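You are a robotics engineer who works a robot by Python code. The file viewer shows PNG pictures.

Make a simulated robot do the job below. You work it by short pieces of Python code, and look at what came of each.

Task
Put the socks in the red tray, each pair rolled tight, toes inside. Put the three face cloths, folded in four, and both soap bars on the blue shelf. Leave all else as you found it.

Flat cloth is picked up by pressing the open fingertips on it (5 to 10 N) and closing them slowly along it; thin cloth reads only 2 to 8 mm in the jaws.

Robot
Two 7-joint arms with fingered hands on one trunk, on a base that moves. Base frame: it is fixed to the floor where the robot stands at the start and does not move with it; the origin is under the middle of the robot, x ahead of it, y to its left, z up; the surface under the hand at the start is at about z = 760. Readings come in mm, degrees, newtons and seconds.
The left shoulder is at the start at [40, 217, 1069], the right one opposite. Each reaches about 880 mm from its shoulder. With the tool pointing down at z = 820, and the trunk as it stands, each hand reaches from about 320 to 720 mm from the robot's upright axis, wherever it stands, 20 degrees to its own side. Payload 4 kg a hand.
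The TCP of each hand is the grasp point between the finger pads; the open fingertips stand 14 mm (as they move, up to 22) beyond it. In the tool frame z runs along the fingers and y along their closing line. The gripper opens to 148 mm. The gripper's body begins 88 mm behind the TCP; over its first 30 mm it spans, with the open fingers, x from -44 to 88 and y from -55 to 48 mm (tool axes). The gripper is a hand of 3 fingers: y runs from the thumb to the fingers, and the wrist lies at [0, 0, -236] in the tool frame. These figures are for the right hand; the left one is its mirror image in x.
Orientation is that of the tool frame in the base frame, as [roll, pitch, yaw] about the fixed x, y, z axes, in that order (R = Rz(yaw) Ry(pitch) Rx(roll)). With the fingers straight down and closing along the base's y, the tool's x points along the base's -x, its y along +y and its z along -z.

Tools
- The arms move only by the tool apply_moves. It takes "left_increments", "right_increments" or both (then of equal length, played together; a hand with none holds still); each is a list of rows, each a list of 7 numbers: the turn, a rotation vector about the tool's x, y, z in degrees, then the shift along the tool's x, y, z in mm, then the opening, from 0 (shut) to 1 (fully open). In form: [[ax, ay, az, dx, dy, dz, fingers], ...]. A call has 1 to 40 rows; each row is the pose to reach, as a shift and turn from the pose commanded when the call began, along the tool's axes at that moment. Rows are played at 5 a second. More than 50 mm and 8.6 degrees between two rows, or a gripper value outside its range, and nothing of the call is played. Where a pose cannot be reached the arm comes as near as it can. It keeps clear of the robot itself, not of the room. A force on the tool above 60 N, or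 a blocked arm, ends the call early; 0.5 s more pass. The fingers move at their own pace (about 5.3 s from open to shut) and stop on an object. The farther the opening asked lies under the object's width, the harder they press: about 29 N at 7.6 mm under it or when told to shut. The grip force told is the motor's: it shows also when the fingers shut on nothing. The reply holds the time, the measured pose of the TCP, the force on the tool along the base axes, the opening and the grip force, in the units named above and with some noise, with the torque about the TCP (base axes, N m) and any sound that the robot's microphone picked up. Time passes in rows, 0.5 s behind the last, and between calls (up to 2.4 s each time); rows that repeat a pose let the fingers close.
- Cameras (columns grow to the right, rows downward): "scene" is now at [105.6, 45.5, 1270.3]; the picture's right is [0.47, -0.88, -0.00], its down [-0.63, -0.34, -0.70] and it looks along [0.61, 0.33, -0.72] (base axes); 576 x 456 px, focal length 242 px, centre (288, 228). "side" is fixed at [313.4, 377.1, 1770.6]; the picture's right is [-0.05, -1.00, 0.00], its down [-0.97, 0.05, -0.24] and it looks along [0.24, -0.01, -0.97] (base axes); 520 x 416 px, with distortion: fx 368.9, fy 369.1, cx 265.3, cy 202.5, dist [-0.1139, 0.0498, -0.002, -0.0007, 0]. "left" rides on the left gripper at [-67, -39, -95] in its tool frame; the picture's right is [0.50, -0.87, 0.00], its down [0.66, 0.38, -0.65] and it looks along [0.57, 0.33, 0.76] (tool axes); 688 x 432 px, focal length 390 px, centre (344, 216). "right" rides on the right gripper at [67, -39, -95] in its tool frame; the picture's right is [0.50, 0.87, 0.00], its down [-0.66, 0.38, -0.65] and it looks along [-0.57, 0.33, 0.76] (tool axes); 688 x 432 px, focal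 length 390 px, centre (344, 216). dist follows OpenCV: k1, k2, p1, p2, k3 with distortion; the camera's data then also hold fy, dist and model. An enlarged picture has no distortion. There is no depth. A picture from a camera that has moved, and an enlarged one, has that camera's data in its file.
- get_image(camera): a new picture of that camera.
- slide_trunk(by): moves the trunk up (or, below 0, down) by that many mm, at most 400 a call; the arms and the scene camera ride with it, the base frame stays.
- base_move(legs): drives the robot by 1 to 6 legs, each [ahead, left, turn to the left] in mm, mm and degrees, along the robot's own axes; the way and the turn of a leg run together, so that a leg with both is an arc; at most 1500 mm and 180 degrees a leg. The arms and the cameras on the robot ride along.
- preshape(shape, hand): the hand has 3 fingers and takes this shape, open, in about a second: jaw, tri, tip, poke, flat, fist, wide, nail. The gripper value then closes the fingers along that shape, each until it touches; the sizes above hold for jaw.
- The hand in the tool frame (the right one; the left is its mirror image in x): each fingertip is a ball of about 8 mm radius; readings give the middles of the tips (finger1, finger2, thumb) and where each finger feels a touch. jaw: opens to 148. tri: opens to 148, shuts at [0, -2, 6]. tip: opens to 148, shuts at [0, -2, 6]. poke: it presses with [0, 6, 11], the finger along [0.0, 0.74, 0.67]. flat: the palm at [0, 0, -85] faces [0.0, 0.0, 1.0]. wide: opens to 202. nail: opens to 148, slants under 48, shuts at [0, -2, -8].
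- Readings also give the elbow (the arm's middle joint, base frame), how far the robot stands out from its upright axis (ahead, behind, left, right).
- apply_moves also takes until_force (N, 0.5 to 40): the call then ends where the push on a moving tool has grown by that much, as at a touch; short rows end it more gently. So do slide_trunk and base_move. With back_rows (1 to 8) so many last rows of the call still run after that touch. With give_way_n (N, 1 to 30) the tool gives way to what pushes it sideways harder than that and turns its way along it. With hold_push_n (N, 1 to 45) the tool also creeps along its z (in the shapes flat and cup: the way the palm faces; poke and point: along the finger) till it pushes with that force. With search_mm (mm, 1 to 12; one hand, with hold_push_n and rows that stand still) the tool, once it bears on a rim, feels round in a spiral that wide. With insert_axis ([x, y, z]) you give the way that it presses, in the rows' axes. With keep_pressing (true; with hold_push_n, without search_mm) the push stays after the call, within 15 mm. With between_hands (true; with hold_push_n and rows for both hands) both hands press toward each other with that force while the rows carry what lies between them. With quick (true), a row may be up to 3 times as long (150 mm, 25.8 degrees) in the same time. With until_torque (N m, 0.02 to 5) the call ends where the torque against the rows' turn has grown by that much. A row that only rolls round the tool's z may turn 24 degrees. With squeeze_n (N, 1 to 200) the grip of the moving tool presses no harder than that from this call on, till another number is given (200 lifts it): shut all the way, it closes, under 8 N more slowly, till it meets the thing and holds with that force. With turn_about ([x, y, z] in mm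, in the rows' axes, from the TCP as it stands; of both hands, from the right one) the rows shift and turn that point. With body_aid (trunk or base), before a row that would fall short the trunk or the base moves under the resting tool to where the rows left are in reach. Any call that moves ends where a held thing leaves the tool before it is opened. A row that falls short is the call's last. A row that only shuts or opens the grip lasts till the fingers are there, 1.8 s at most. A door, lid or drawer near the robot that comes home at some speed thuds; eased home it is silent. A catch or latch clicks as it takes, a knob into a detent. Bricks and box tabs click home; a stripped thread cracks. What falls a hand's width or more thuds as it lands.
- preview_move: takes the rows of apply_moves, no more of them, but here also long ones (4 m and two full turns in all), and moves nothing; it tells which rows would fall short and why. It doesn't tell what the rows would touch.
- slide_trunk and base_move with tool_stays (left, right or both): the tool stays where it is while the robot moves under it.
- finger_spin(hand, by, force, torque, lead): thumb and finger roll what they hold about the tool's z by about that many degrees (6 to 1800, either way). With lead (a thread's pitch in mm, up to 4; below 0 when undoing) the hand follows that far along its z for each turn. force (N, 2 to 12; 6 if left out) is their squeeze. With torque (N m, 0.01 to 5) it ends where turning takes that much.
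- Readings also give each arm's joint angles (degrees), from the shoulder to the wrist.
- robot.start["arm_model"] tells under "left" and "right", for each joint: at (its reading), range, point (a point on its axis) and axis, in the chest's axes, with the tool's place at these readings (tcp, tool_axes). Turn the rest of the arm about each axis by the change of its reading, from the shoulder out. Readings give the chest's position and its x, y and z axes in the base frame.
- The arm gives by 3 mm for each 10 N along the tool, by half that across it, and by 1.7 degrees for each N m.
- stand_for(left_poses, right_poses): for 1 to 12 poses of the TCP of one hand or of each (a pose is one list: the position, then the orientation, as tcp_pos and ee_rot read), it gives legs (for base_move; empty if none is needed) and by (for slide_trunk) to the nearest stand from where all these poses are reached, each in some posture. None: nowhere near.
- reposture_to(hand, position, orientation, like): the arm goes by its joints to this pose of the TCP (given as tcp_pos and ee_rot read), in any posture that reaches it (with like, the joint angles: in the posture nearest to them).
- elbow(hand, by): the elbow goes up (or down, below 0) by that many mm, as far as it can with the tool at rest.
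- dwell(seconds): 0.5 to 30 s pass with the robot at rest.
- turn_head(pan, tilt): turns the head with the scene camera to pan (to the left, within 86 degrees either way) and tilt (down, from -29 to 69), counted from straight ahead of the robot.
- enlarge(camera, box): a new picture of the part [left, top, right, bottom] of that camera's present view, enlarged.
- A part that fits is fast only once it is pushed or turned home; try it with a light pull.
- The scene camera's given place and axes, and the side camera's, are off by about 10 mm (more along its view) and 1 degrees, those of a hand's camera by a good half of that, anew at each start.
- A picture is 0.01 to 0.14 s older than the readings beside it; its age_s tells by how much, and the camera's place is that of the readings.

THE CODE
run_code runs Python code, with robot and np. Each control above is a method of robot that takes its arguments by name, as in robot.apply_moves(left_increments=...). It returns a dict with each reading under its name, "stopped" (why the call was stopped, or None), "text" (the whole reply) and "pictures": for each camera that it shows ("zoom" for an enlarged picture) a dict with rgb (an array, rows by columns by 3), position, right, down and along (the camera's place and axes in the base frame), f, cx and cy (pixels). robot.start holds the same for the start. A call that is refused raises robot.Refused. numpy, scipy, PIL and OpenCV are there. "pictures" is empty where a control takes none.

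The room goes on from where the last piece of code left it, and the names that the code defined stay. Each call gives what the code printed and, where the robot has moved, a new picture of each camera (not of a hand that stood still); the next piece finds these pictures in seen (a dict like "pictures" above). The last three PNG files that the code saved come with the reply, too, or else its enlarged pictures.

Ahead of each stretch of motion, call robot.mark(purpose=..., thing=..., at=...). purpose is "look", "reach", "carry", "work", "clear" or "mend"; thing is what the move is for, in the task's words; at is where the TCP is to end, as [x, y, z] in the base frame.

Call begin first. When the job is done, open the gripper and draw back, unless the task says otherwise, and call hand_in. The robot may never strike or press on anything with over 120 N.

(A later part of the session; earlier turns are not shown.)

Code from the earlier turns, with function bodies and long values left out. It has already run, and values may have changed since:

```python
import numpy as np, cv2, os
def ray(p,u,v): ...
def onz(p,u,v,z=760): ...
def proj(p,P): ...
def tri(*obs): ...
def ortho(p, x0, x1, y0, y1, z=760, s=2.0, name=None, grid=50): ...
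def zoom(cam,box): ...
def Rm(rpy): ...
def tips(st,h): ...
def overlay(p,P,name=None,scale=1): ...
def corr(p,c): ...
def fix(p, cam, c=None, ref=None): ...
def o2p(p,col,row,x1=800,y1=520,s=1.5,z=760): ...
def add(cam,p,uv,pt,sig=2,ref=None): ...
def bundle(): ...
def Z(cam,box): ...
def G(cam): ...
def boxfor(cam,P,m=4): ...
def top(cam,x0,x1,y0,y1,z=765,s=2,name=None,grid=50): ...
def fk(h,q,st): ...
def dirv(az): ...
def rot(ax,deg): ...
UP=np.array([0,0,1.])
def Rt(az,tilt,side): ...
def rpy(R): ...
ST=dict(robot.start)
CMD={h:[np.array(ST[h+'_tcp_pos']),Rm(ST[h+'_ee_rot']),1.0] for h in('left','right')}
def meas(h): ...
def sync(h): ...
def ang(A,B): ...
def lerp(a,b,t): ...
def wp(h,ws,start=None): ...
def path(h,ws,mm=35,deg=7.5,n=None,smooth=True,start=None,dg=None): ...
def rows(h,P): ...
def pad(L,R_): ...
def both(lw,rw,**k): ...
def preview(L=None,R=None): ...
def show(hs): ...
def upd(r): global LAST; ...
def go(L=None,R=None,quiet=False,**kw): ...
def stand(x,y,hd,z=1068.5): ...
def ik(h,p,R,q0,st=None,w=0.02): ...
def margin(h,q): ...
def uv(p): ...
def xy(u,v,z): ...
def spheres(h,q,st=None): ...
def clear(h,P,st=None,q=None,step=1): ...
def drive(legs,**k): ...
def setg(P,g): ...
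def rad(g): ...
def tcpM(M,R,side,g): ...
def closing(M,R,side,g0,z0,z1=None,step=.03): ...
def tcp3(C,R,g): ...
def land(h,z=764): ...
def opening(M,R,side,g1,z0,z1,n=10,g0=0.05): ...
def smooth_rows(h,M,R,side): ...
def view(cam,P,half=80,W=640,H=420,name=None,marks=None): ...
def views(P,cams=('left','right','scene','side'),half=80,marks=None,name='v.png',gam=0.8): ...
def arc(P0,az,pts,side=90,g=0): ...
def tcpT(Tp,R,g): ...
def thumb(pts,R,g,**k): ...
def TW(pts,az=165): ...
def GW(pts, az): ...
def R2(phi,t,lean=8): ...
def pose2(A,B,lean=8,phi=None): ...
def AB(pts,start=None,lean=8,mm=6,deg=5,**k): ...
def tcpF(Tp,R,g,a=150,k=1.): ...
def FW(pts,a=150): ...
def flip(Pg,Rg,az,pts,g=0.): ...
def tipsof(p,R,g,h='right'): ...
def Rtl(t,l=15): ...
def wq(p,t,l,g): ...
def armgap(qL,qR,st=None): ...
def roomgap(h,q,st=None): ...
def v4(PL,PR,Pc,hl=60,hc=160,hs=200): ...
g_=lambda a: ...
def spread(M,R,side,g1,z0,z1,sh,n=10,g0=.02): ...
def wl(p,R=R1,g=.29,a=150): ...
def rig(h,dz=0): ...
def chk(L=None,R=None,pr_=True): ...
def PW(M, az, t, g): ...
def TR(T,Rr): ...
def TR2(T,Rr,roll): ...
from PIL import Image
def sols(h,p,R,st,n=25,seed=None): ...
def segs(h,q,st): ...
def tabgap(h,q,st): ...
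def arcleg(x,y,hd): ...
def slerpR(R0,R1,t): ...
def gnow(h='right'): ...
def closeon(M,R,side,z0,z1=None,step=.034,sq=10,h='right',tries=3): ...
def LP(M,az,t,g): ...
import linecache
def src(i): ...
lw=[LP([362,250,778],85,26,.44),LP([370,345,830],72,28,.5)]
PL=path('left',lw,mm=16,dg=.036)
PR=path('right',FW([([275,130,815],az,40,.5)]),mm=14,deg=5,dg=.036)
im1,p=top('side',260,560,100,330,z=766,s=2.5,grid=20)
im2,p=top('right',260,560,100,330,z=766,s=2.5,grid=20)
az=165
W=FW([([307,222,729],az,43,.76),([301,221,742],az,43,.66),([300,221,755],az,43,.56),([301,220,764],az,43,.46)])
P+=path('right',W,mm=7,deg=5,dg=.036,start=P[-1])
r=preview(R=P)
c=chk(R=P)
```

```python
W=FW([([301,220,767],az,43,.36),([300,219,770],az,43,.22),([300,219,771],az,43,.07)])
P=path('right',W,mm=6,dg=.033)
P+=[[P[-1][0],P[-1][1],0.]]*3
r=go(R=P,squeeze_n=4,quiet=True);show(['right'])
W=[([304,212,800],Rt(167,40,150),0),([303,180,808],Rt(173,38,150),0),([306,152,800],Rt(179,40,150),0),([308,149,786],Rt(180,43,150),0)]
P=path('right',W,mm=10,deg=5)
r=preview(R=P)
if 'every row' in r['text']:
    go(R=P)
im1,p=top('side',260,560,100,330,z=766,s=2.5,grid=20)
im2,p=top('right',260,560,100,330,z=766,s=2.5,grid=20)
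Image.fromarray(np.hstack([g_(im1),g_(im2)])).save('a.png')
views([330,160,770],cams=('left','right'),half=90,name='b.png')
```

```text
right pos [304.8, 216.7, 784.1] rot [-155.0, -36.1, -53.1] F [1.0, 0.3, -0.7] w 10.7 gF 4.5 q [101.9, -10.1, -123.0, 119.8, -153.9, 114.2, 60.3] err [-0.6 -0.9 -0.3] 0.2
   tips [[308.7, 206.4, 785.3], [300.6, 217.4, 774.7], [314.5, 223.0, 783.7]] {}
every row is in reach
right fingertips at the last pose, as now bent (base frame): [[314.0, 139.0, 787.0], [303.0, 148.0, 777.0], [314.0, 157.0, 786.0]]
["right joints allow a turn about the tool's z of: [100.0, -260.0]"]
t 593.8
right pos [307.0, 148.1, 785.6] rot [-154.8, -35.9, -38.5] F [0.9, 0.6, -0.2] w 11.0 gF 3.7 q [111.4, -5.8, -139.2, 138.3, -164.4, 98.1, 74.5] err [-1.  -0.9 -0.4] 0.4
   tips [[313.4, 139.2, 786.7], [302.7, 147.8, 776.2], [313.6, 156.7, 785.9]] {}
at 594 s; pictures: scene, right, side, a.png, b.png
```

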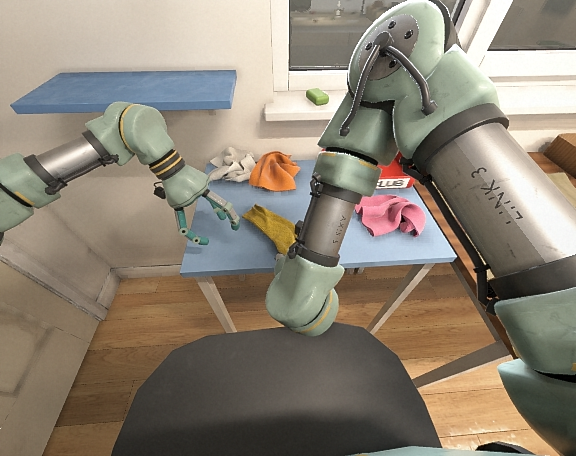

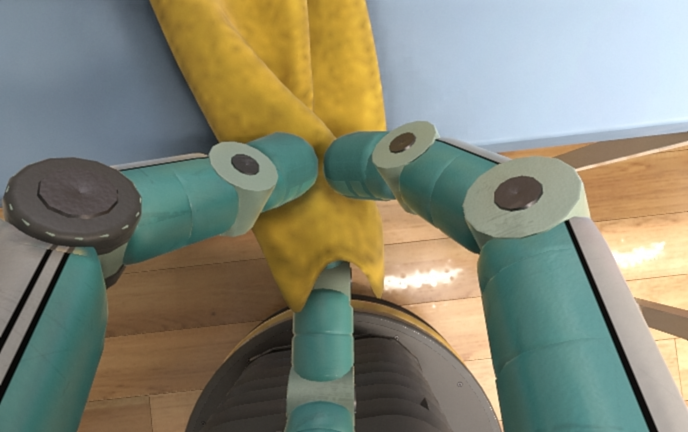

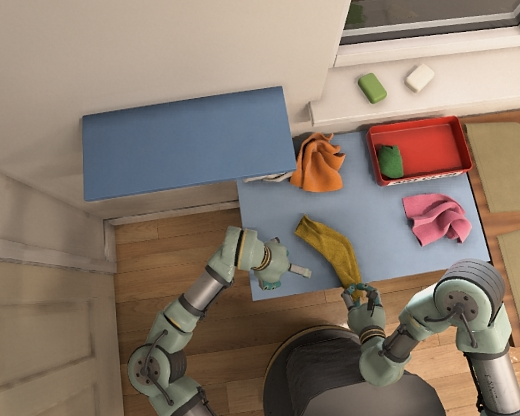

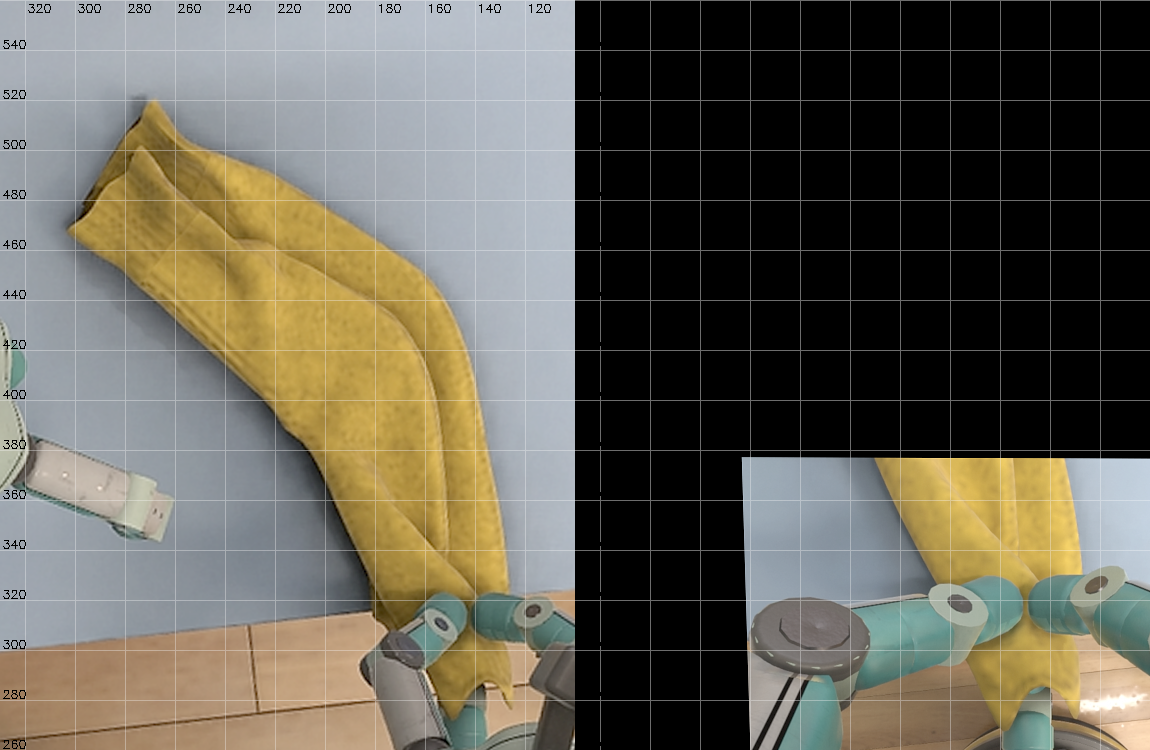

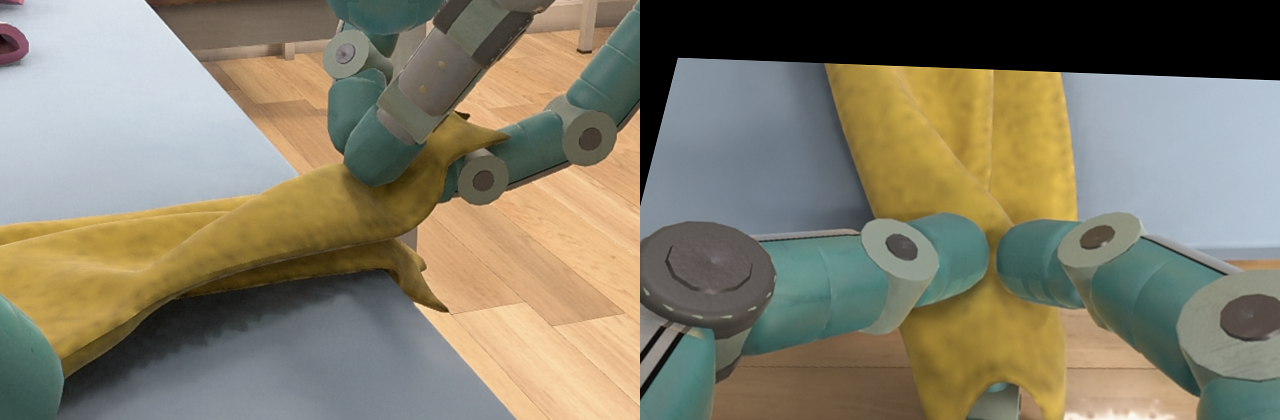

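```python
W=[([330,143,828],Rt(184,25,150),0),([375,112,862],Rt(190,0,150),0),([398,90,862],Rt(194,-8,150),0)]
P=path('right',W,mm=14,deg=6)
W=[([375,120,858],Rt(190,0,150),0),([335,138,826],Rt(184,22,150),0),([318,144,798],Rt(181,36,150),0)]
P2=path('right',W,mm=14,deg=6,start=P[-1])
r=preview(R=P+P2);c=chk(R=P+P2)
if 'every row' in r['text']:
    go(R=P+P2)
im1,p=top('side',260,560,100,330,z=766,s=2.5,grid=20)
im2,p=top('right',260,560,100,330,z=766,s=2.5,grid=20)
Image.fromarray(np.hstack([g_(im1),g_(im2)])).save('a.png')
views([340,160,770],cams=('left','right'),half=90,name='b.png')
```

```text
every row is in reach
right fingertips at the last pose, as now bent (base frame): [[324.0, 134.0, 798.0], [312.0, 143.0, 789.0], [324.0, 152.0, 798.0]]
arms (148, 'palm', 'palm', 15) room (91, 'palm', 'table', 'right', 19) qL [  82.   35.  -79.   88. -103.  101.   24.] qR [ 111.    6. -131.  135. -156.   92.   59.]
["right joints allow a turn about the tool's z of: [130.0, -250.0]"]
t 598.4
right pos [317.5, 142.9, 797.6] rot [-160.0, -30.7, -34.5] F [1.0, 0.1, -1.0] w 11.3 gF 4.1 q [113.4, 3.8, -134.3, 136.7, -155.7, 88.4, 64.6] err [-0.5 -1.1 -0.4] 0.1
   tips [[324.1, 134.1, 798.0], [312.1, 142.4, 788.7], [323.9, 151.6, 797.0]] {}
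at 598 s; pictures: scene, right, side, a.png, b.png
```

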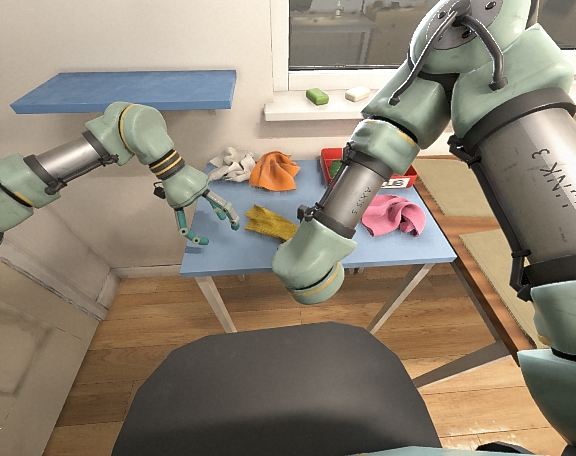

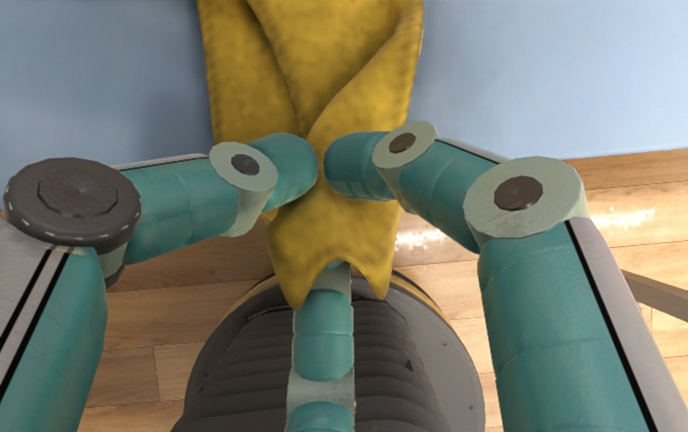

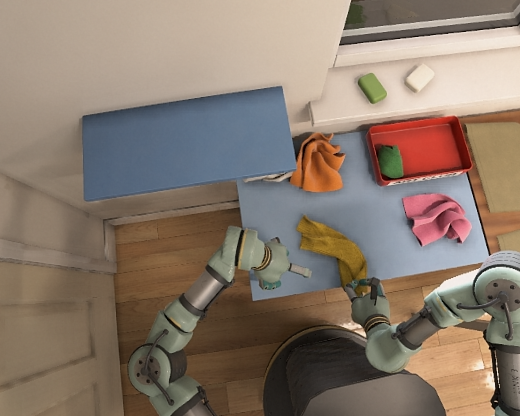

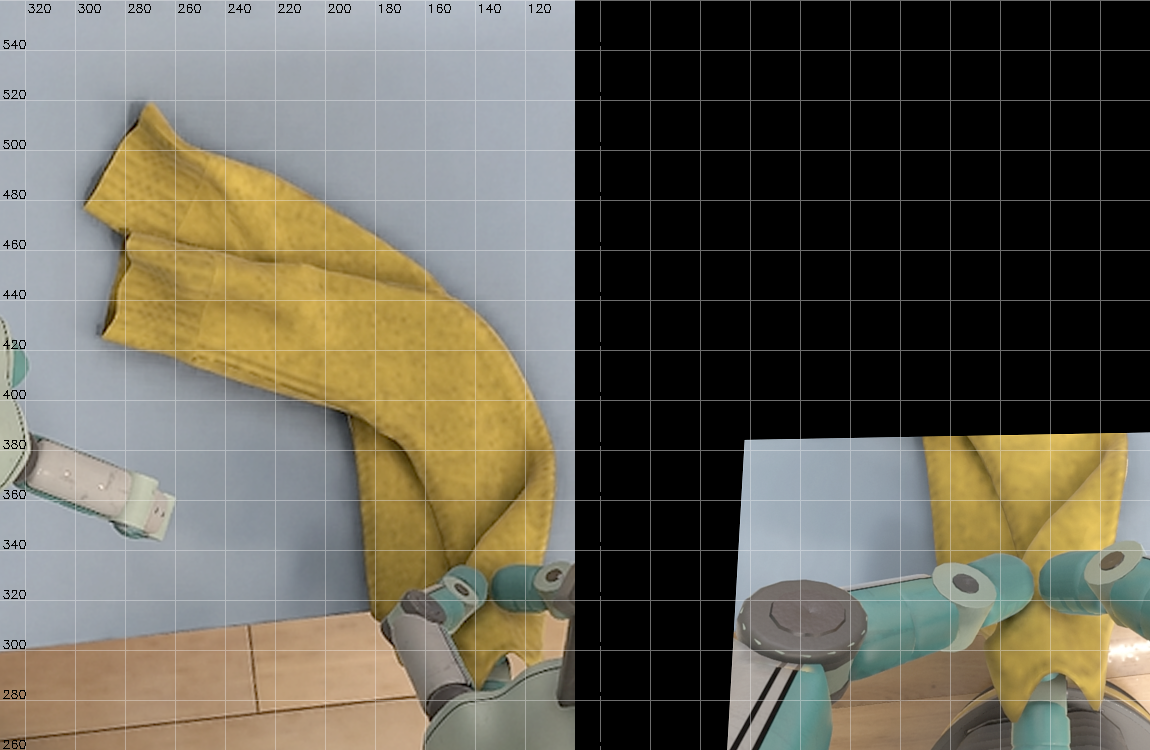

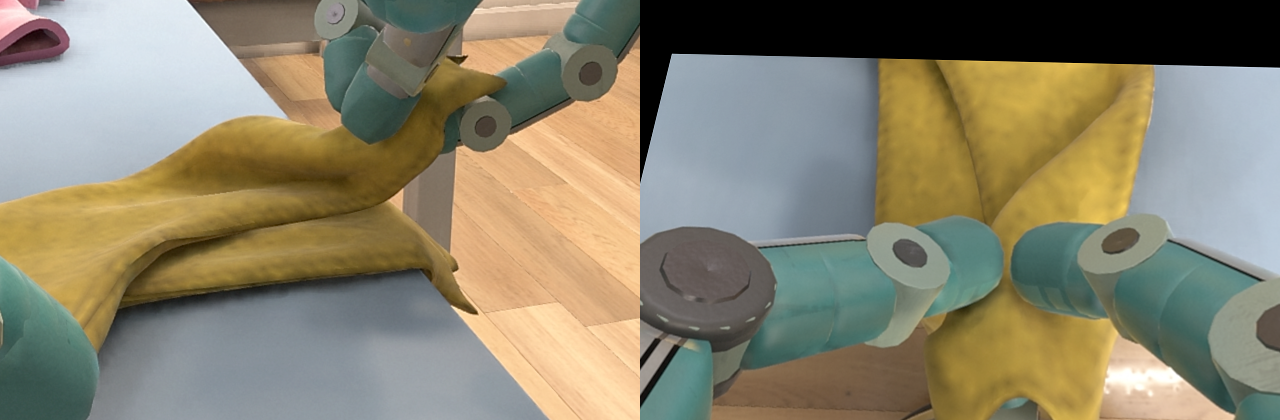

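```python
RL=rot(dirv(248),-3)@Rt(248,15,90)
Mc=np.array([440.5,262.5,0]);g0=.37
print(tipsof(tcpM(Mc+UP*771.5,RL,90,g0),RL,g0,'left').round(1))
W=[(tcpM(Mc+[-25,25,830],RL,90,g0),slerpR(CMD['left'][1],RL,.75),g0),(tcpM(Mc+UP*800,RL,90,g0),RL,g0),(tcpM(Mc+UP*784,RL,90,g0),RL,g0)]
P=path('left',W,mm=16,deg=7,dg=.036)
r=preview(L=P);c=chk(L=P)
```

```text
[[412.1 274.  773.1]
 [468.9 251.  769.9]
 [460.4 309.8 785.2]]
every row is in reach
left fingertips at the last pose, as now bent (base frame): [[404.0, 273.0, 785.0], [475.0, 243.0, 781.0], [464.0, 318.0, 801.0]]
arms (63, 'wrist', 'cam', 11) room (64, 'wrist2', 'shelf', 'left', 11) qL [  89.    5.  -98.   68. -136.  114.   86.] qR [ 113.    4. -134.  137. -156.   88.   65.]
at 598 s; pictures: scene, side
```

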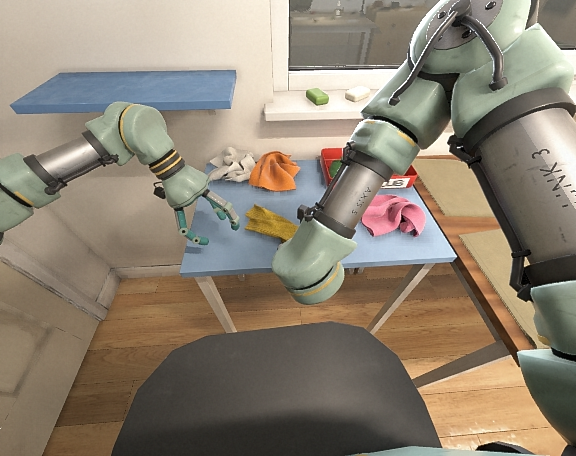

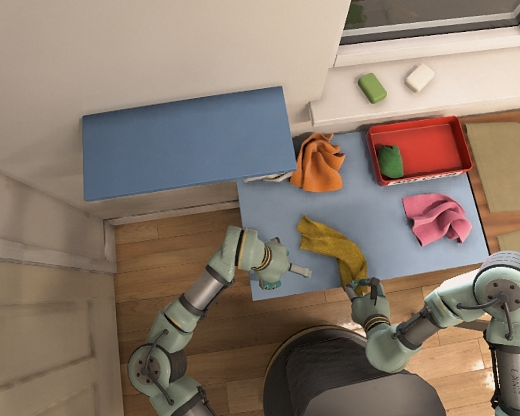

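```python
RL=rot(dirv(248),3)@Rt(248,15,90)
W=[(tcpM(Mc+[-25,25,830],RL,90,g0),slerpR(CMD['left'][1],RL,.75),g0),(tcpM(Mc+UP*800,RL,90,g0),RL,g0),(tcpM(Mc+UP*782,RL,90,g0),RL,g0)]
P=path('left',W,mm=16,deg=7,dg=.036)
P+=path('left',[(tcpM(Mc+UP*771.3,RL,90,g0),RL,g0)],mm=5.5,start=P[-1])
robot.mark(purpose='mend',thing='upper yellow sock cuff',at=P[-1][0].round().tolist())
go(L=P)
views([445,260,768],cams=('left','scene'),half=70,name='b.png')
```

```text
["left joints allow a turn about the tool's z of: [280.0, -90.0]"]
t 602.3
left pos [445.6, 276.8, 782.1] rot [-164.8, -2.8, -22.1] F [0.1, -0.8, -0.1] w 53.9 gF 0.0 q [87.3, 8.5, -96.4, 77.9, -140.4, 109.8, 94.7] err [-0.2 -0.3  0.4] 0.3
   tips [[412.7, 273.7, 771.5], [468.2, 250.7, 773.7], [458.6, 309.3, 785.1]] {}
at 602 s; pictures: scene, left, side, b.png
```

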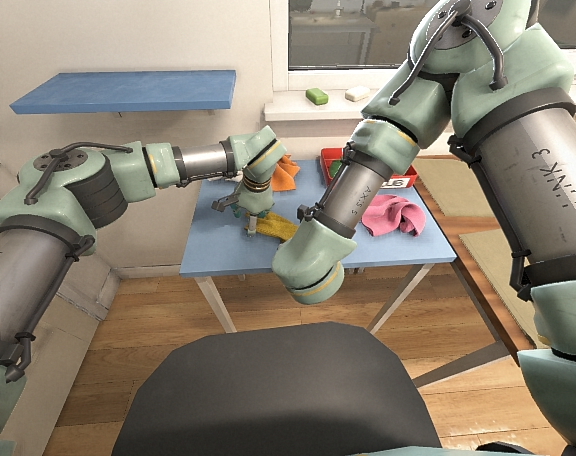

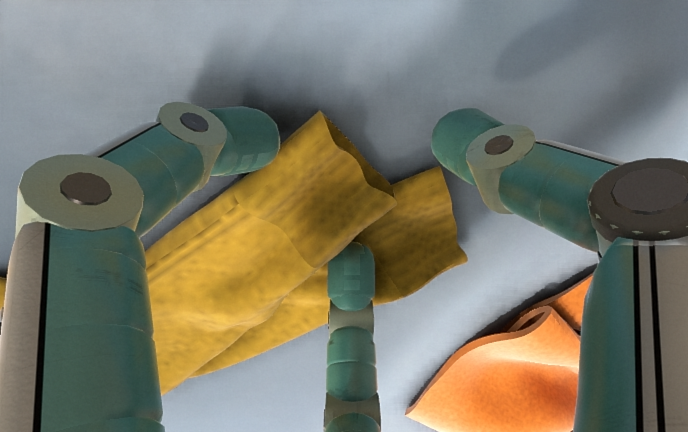

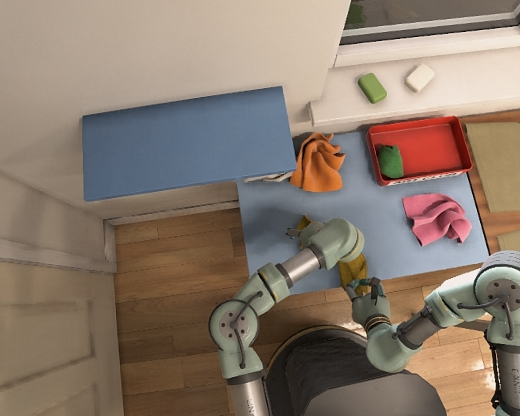

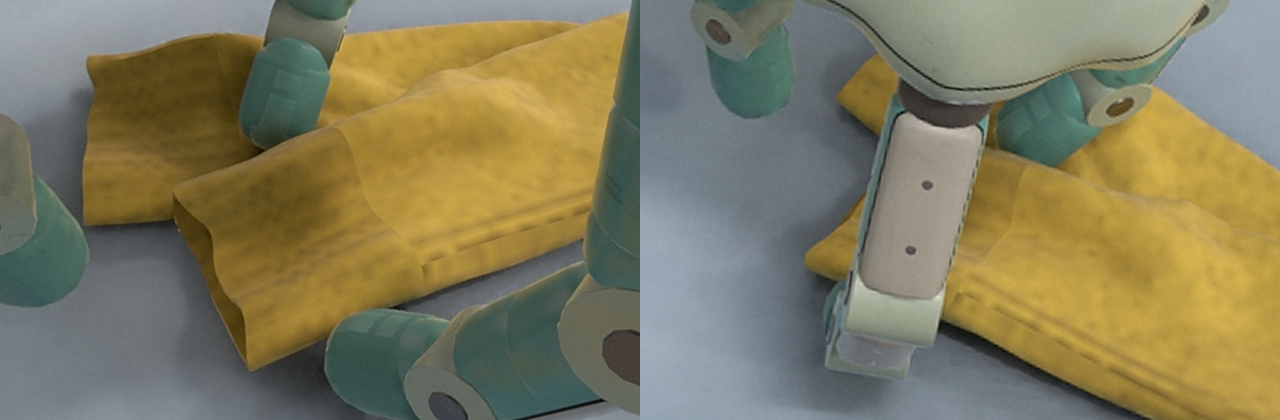

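```python
P=[[tcpF([468,251,772.3],RL,g0,30),RL,g0]]
gs=np.arange(g0-.034,.07,-.034)
for i,g in enumerate(gs):
    f=(i+1)/len(gs);P.append([tcpF([468-3*f,251+1.2*f,772.3+.7*f],RL,g+.024,30),RL,g])
P+=[[tcpF([465,252.2,773],RL,.07,30),RL,0.]]*3
go(L=P,squeeze_n=8)
views([455,255,772],cams=('left','scene'),half=70,name='b.png')
```

```text
['left_mean force: [-0.12, -0.27, 0.43]', 'right_mean force: [0.68, -0.02, -0.99]', "left joints allow a turn about the tool's z of: [270.0, -90.0]"]
t 605.4
left pos [455.6, 260.5, 780.7] rot [-164.8, -2.8, -22.1] F [-0.3, 0.1, 1.7] w 0.0 gF 5.9 q [87.1, 5.2, -96.4, 73.0, -140.0, 109.3, 93.4] err [-0.3 -0.6  0.8] 0.3
   tips [[446.3, 262.6, 770.6], [463.0, 254.6, 771.4], [460.1, 271.0, 775.3]] {}
at 606 s; pictures: scene, left, side, b.png
```

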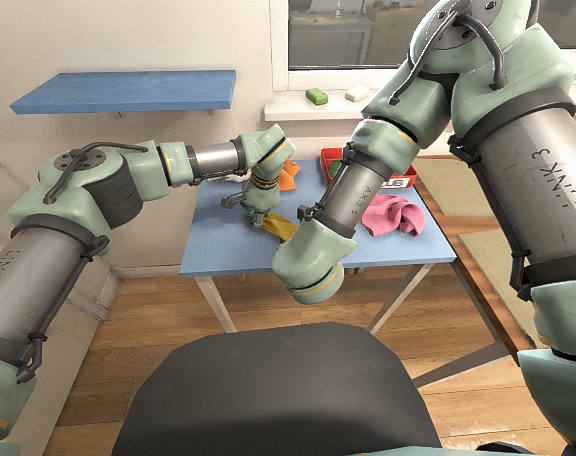

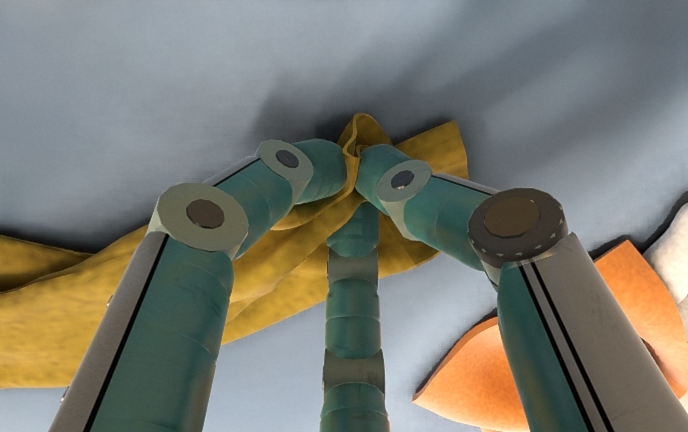

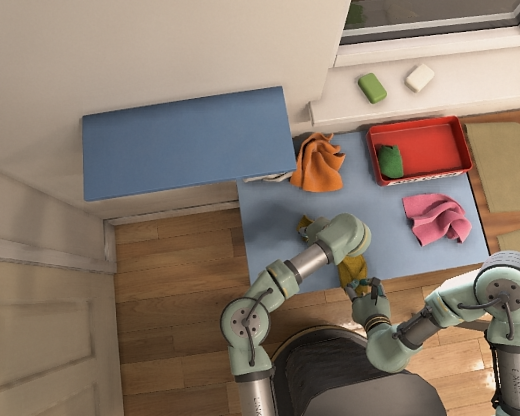

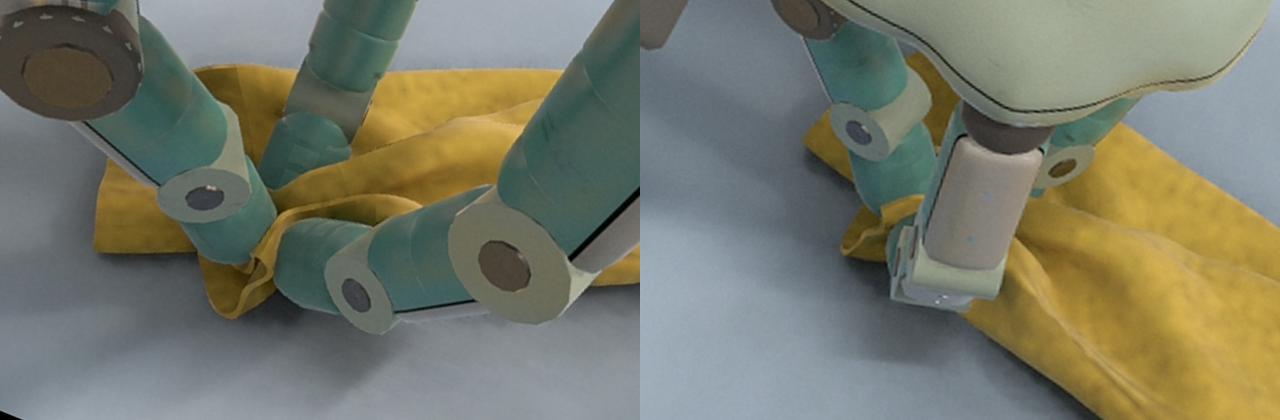

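```python
RL2=Rt(238,15,90)
lw=[(tcpM([458,260,792],RL,90,.04),RL,0.),(tcpM([488,268,797],RL2,90,.04),RL2,0.),(tcpM([487,267,784],RL2,90,.04),RL2,0.)]
rw=[([318,145,806],Rt(181,34,150),0),([315,149,804],Rt(181,36,150),0),([313,150,790],Rt(180,40,150),0)]
B=both(lw,rw,mm=7,deg=4)
r=preview(**B);c=chk(**B)
if 'every row' in r['text'] and min(c)>10:
    robot.mark(purpose='mend',thing='upper yellow sock, laid on the lower',at=B['L'][-1][0].round().tolist())
    go(**B)
im1,p=top('side',260,560,100,330,z=766,s=2.5,grid=20)
im2,p=top('right',260,560,100,330,z=766,s=2.5,grid=20)
Image.fromarray(np.hstack([g_(im1),g_(im2)])).save('a.png')
views([420,210,770],cams=('left','scene'),half=120,name='b.png')
```

```text
every row is in reach
left fingertips at the last pose, as now bent (base frame): [[479.0, 273.0, 783.0], [494.0, 264.0, 782.0], [494.0, 278.0, 786.0]]
right fingertips at the last pose, as now bent (base frame): [[319.0, 140.0, 790.0], [308.0, 149.0, 781.0], [319.0, 158.0, 790.0]]
arms (42, 'wrist', 'cam', 0) room (46, 'wrist2', 'shelf', 'left', 7) qL [  88.    2.  -97.   60. -136.  106.   75.] qR [ 111.   -1. -136.  136. -160.   94.   68.]
["left joints allow a turn about the tool's z of: [250.0, -110.0]", "right joints allow a turn about the tool's z of: [110.0, -260.0]"]
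t 609.3
left pos [489.1, 270.1, 791.7] rot [-164.8, 0.0, -32.1] F [-0.3, -0.6, 0.1] w 0.0 gF 8.3 q [88.9, 2.4, -97.7, 62.0, -135.5, 106.1, 76.5] err [ 0.1 -0.1  0.5] 0.2
   tips [[480.0, 272.2, 782.8], [494.7, 263.1, 781.9], [494.6, 277.7, 786.7]] {}
right pos [312.8, 149.7, 790.2] rot [-157.0, -33.8, -37.1] F [0.6, -0.1, -1.2] w 11.3 gF 3.9 q [111.5, -1.3, -135.8, 136.9, -160.6, 95.1, 68.9] err [-0.2 -0.3  0.2] 0.2
   tips [[319.2, 140.8, 791.0], [308.1, 149.4, 781.0], [319.4, 158.3, 790.1]] {}
at 609 s; pictures: scene, right, left, side, a.png, b.png
```

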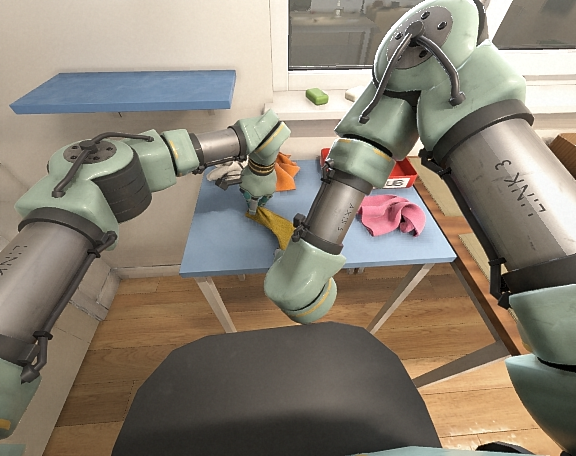

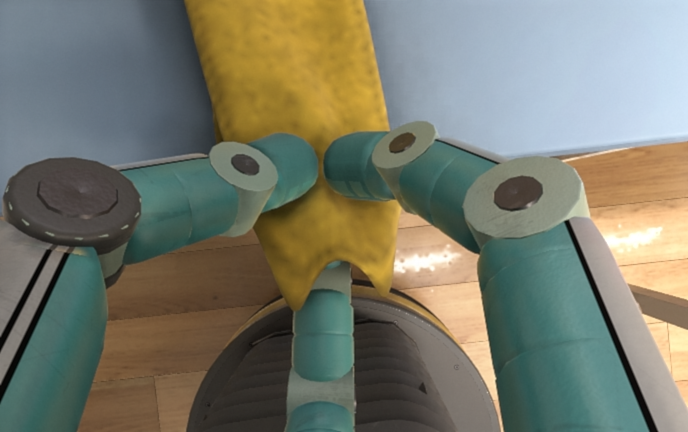

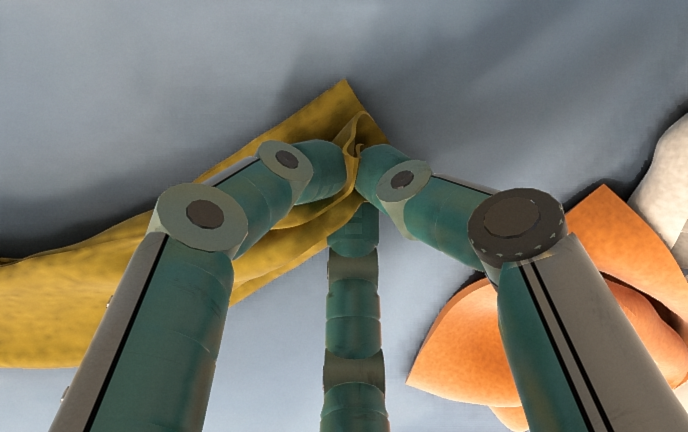

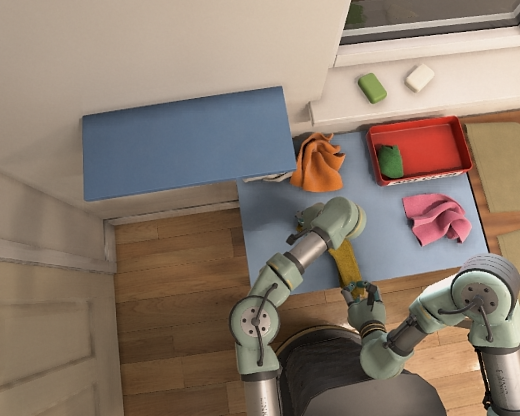

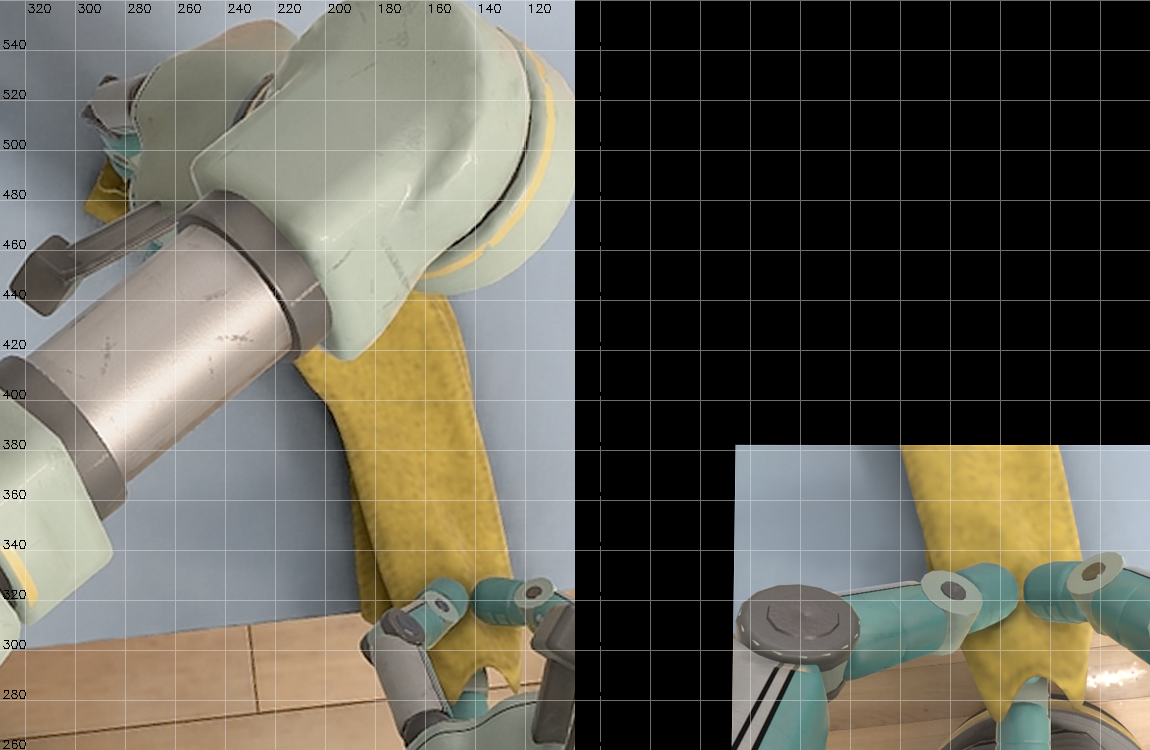

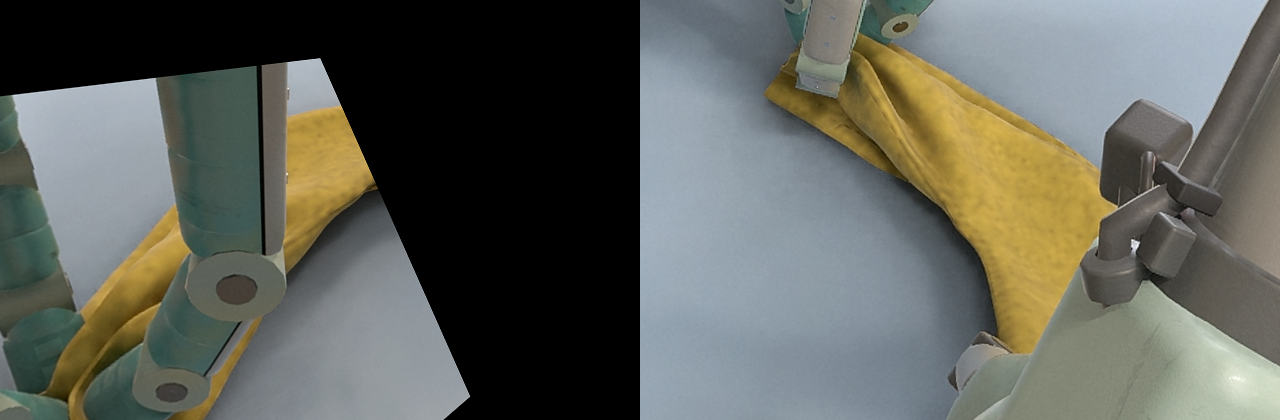

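```python
az=179
W=FW([([308,154,778],az,42,.10),([305,154,776],az,43,.22),([290,154,773],az,43,.34),([268,154,760],az,43,.52),([268,153,730],az,43,.72),([282,152,714],az,43,.82)])
P=path('right',W,mm=12,deg=6,dg=.038)
print(len(P));r=preview(R=P);c=chk(R=P)
if 'every row' in r['text'] and min(c)>10:
    robot.mark(purpose='reach',thing='yellow socks, toes',at=[330,152,785])
    go(R=P)
im2,p=top('right',250,400,90,220,z=760,s=5,grid=10)
Image.fromarray(g_(im2)).save('a.png')
views([315,155,755],cams=('right','side'),half=80,name='b.png')
```

```text
22
every row is in reach
right fingertips at the last pose, as now bent (base frame): [[334.0, 141.0, 766.0], [323.0, 150.0, 756.0], [334.0, 159.0, 766.0]]
arms (83, 'wrist', 'cam', 4) room (56, 'palm', 'table', 'right', 21) qL [  89.    2.  -98.   62. -136.  106.   76.] qR [ 110.   -7. -143.  132. -163.   92.   76.]
["right joints allow a turn about the tool's z of: [100.0, -250.0]"]
t 614.3
right pos [327.8, 150.4, 765.1] rot [-154.7, -36.0, -39.6] F [0.8, 0.0, -0.5] w 120.9 gF 0.1 q [109.5, -6.2, -142.3, 133.0, -164.3, 94.0, 75.4] err [-0.3 -0.8 -0.1] 0.3
   tips [[356.0, 89.7, 784.4], [281.6, 151.5, 714.0], [358.4, 208.8, 785.1]] {}
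at 614 s; pictures: scene, right, side, a.png, b.png
```

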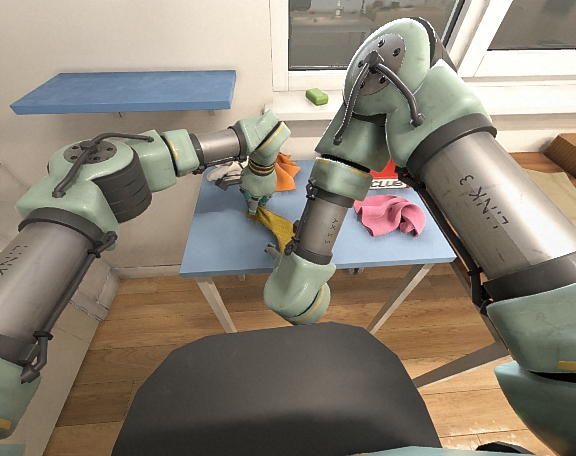

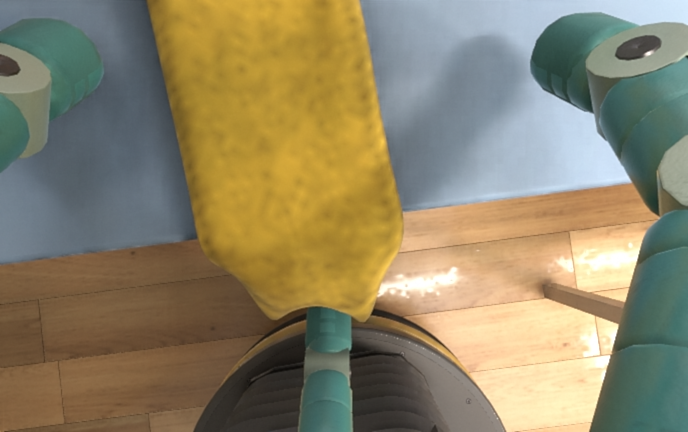

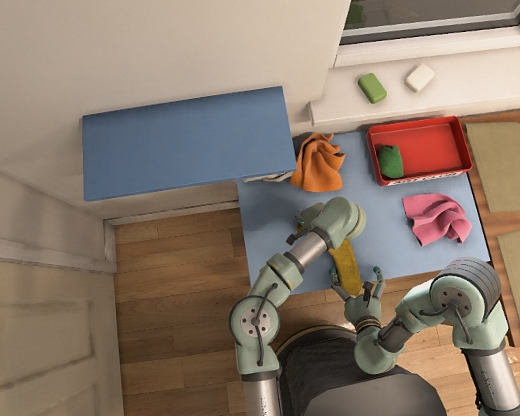

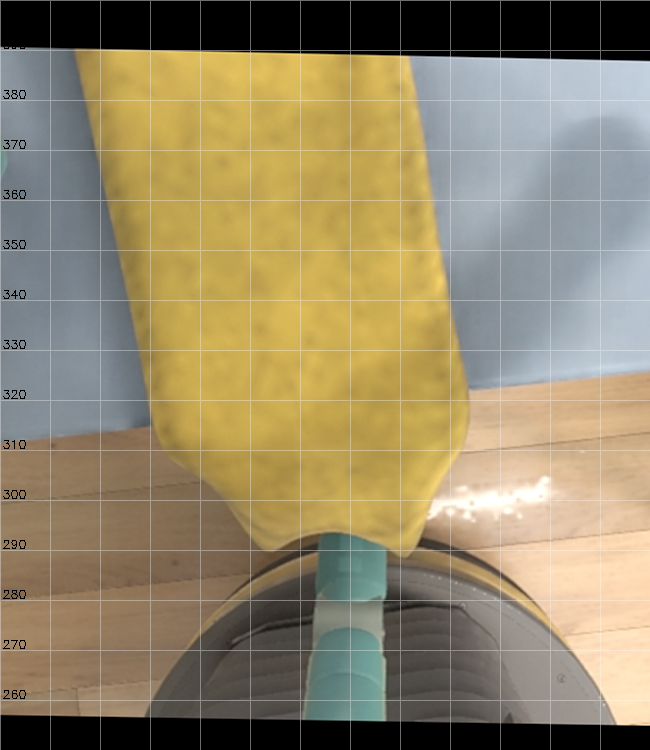

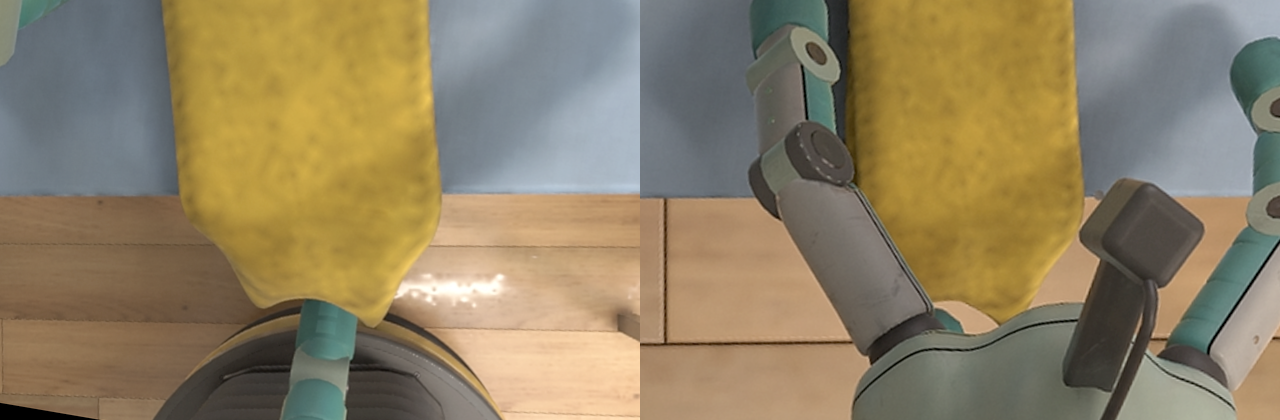

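```python
lw=[(tcpM([487,267,780],RL2,90,.1),RL2,.12),(tcpM([487,267,786],RL2,90,.3),RL2,.32),(tcpM([470,280,830],RL2,90,.36),RL2,.4),LP([375,300,830],72,28,.5)]
PL=path('left',lw,mm=22,deg=7,dg=.036)
P=path('right',FW([([316,152,714],az,43,.84)]),mm=12,dg=.036)
W=FW([([315,152,729],az,43,.76),([308,152,742],az,43,.66),([306,152,755],az,43,.56),([307,152,764],az,43,.46)])
P+=path('right',W,mm=7,deg=5,dg=.036,start=P[-1])
P=[list(CMD['right'])]*max(0,len(PL)-len(P))+P
print(len(P),len(PL));r=preview(L=PL,R=P);c=chk(L=PL,R=P)
if 'every row' in r['text'] and min(c)>10:
    robot.mark(purpose='reach',thing='yellow socks, toes',at=P[-1][0].round().tolist())
    go(L=PL,R=P)
views([312,152,768],cams=('left','right'),half=70,name='b.png')
im1,p=top('side',260,560,100,330,z=766,s=2.5,grid=20);Image.fromarray(g_(im1)).save('a.png')
```

```text
20 20
every row is in reach
left fingertips at the last pose, as now bent (base frame): [[362.0, 287.0, 837.0], [366.0, 272.0, 843.0], [376.0, 281.0, 837.0]]
right fingertips at the last pose, as now bent (base frame): [[362.0, 91.0, 816.0], [287.0, 152.0, 746.0], [363.0, 210.0, 816.0]]
arms (80, 'palm', 'cam', 8) room (40, 'palm', 'table', 'right', 8) qL [  82.   30.  -79.   86. -104.   99.   28.] qR [ 115.   -5. -140.  133. -159.   90.   73.]
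["left joints allow a turn about the tool's z of: [200.0, -170.0]", "right joints allow a turn about the tool's z of: [110.0, -250.0]"]
t 620.2
left pos [369.9, 283.6, 846.6] rot [165.1, -24.0, -74.7] F [-0.1, 0.0, 0.0] w 73.4 gF 0.0 q [81.5, 29.5, -78.0, 87.6, -104.6, 99.8, 29.6] err [ 0.2 -0.2  0.7] 0.1
   tips [[337.6, 311.5, 831.1], [357.3, 242.5, 862.9], [413.0, 288.6, 830.8]] {}
right pos [332.8, 151.3, 796.8] rot [-154.7, -36.1, -39.5] F [1.1, 0.1, -1.1] w 67.9 gF 0.1 q [114.3, -4.0, -139.3, 134.7, -160.0, 91.6, 73.1] err [-0.9 -0.2 -0.3] 0.3
   tips [[351.7, 114.4, 807.2], [307.0, 151.9, 763.8], [352.4, 187.2, 806.6]] {}
at 620 s; pictures: scene, right, left, side, b.png, a.png
```

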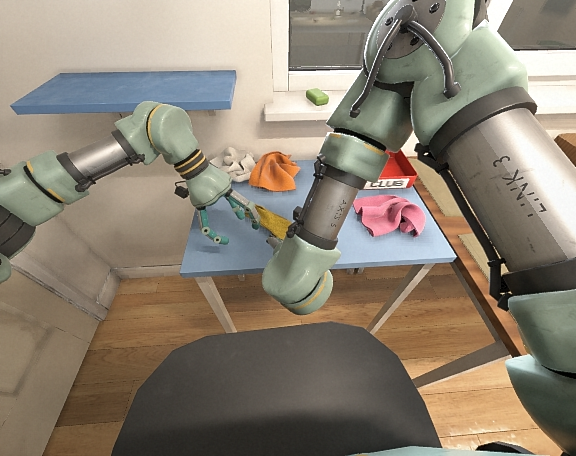

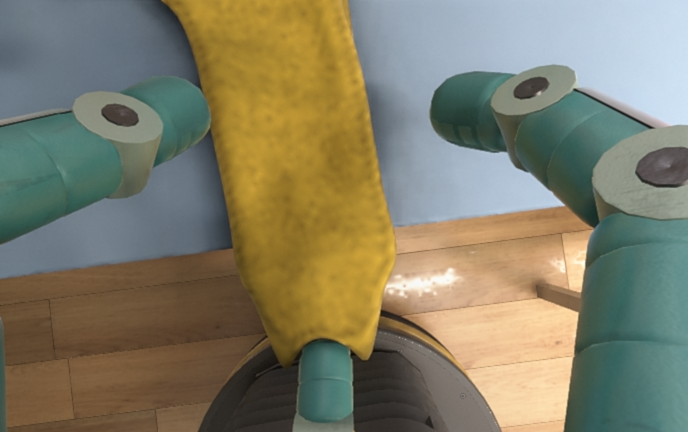

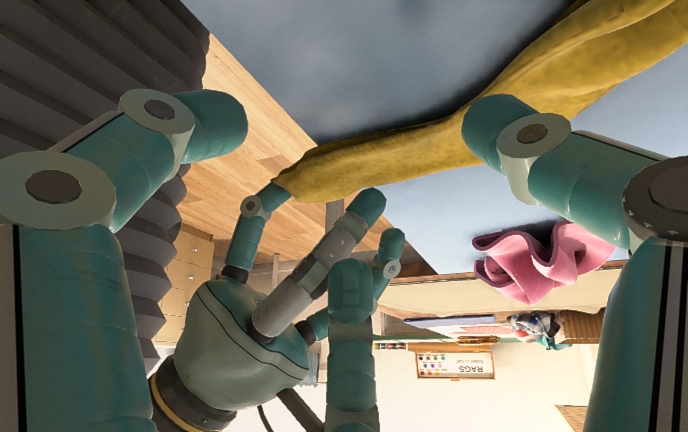

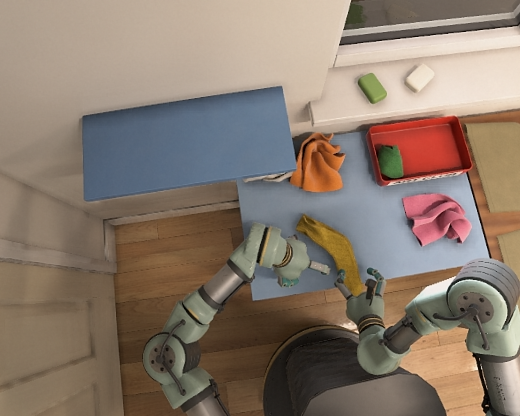

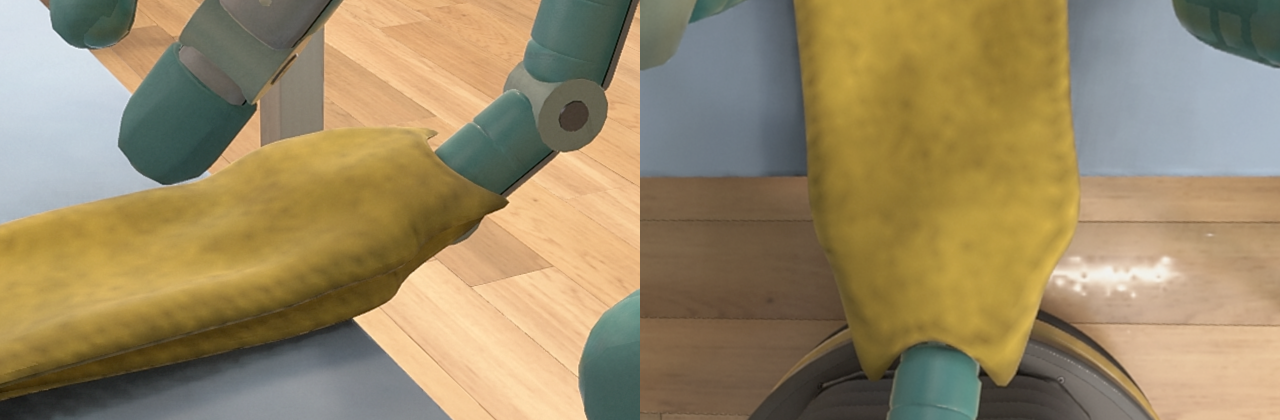

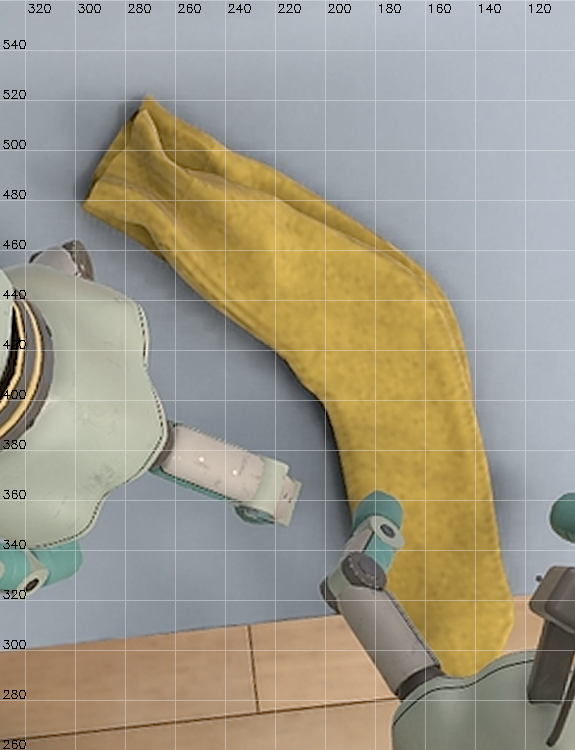

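```python
W=FW([([306,152,767],az,43,.36),([305,152,770],az,43,.22),([305,152,771],az,43,.07)])
P=path('right',W,mm=6,dg=.033)
P+=[[P[-1][0],P[-1][1],0.]]*3
PL=path('left',[LP([385,345,825],72,28,.5)],n=10)
go(L=PL,R=P,squeeze_n=4,quiet=True);show(['right'])
views([312,152,775],cams=('left','right'),half=60,name='a.png')
W=[([320,154,798],Rt(182,20,150),0),([335,157,805],Rt(187,-5,150),0),([352,160,801],Rt(192,-25,150),0),([366,163,789],Rt(195,-42,150),0)]
P=path('right',W,mm=10,deg=6.5)
r=preview(R=P);c=chk(R=P)
if 'every row' in r['text'] and min(c)>10 and ST['right_grip_width']>5:
    robot.mark(purpose='work',thing='yellow socks',at=P[-1][0].round().tolist())
    go(R=P)
views([355,160,775],half=70)
```

```text
right pos [310.2, 150.8, 784.4] rot [-154.7, -36.1, -39.6] F [0.8, 0.3, -0.4] w 12.5 gF 3.7 q [112.0, -7.2, -139.8, 137.0, -162.4, 96.3, 76.4] err [-0.3 -1.1  0. ] 0.3
   tips [[317.2, 141.5, 785.3], [305.5, 150.5, 774.1], [317.5, 160.4, 784.9]] {}
every row is in reach
right fingertips at the last pose, as now bent (base frame): [[369.0, 154.0, 782.0], [355.0, 160.0, 793.0], [364.0, 172.0, 782.0]]
arms (92, 'palm', 'wrist', 11) room (21, 'cam', 'table', 'right', 13) qL [  82.   33.  -79.   84. -103.  101.   22.] qR [  92.   -5. -136.   37.  -80.  131.  -83.]
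["right joints allow a turn about the tool's z of: [250.0, -90.0]"]
t 628.5
right pos [365.6, 162.4, 789.1] rot [155.9, 35.3, -22.7] F [-0.5, 1.2, 1.3] w 12.2 gF 3.9 q [92.3, -2.5, -130.4, 41.9, -82.9, 129.2, -78.8] err [-0.4 -0.6  0.1] 0.2
   tips [[369.5, 154.0, 782.0], [355.3, 160.3, 793.7], [364.1, 172.1, 782.1]] {}
at 628 s; pictures: scene, right, left, side, a.png, v.png
```

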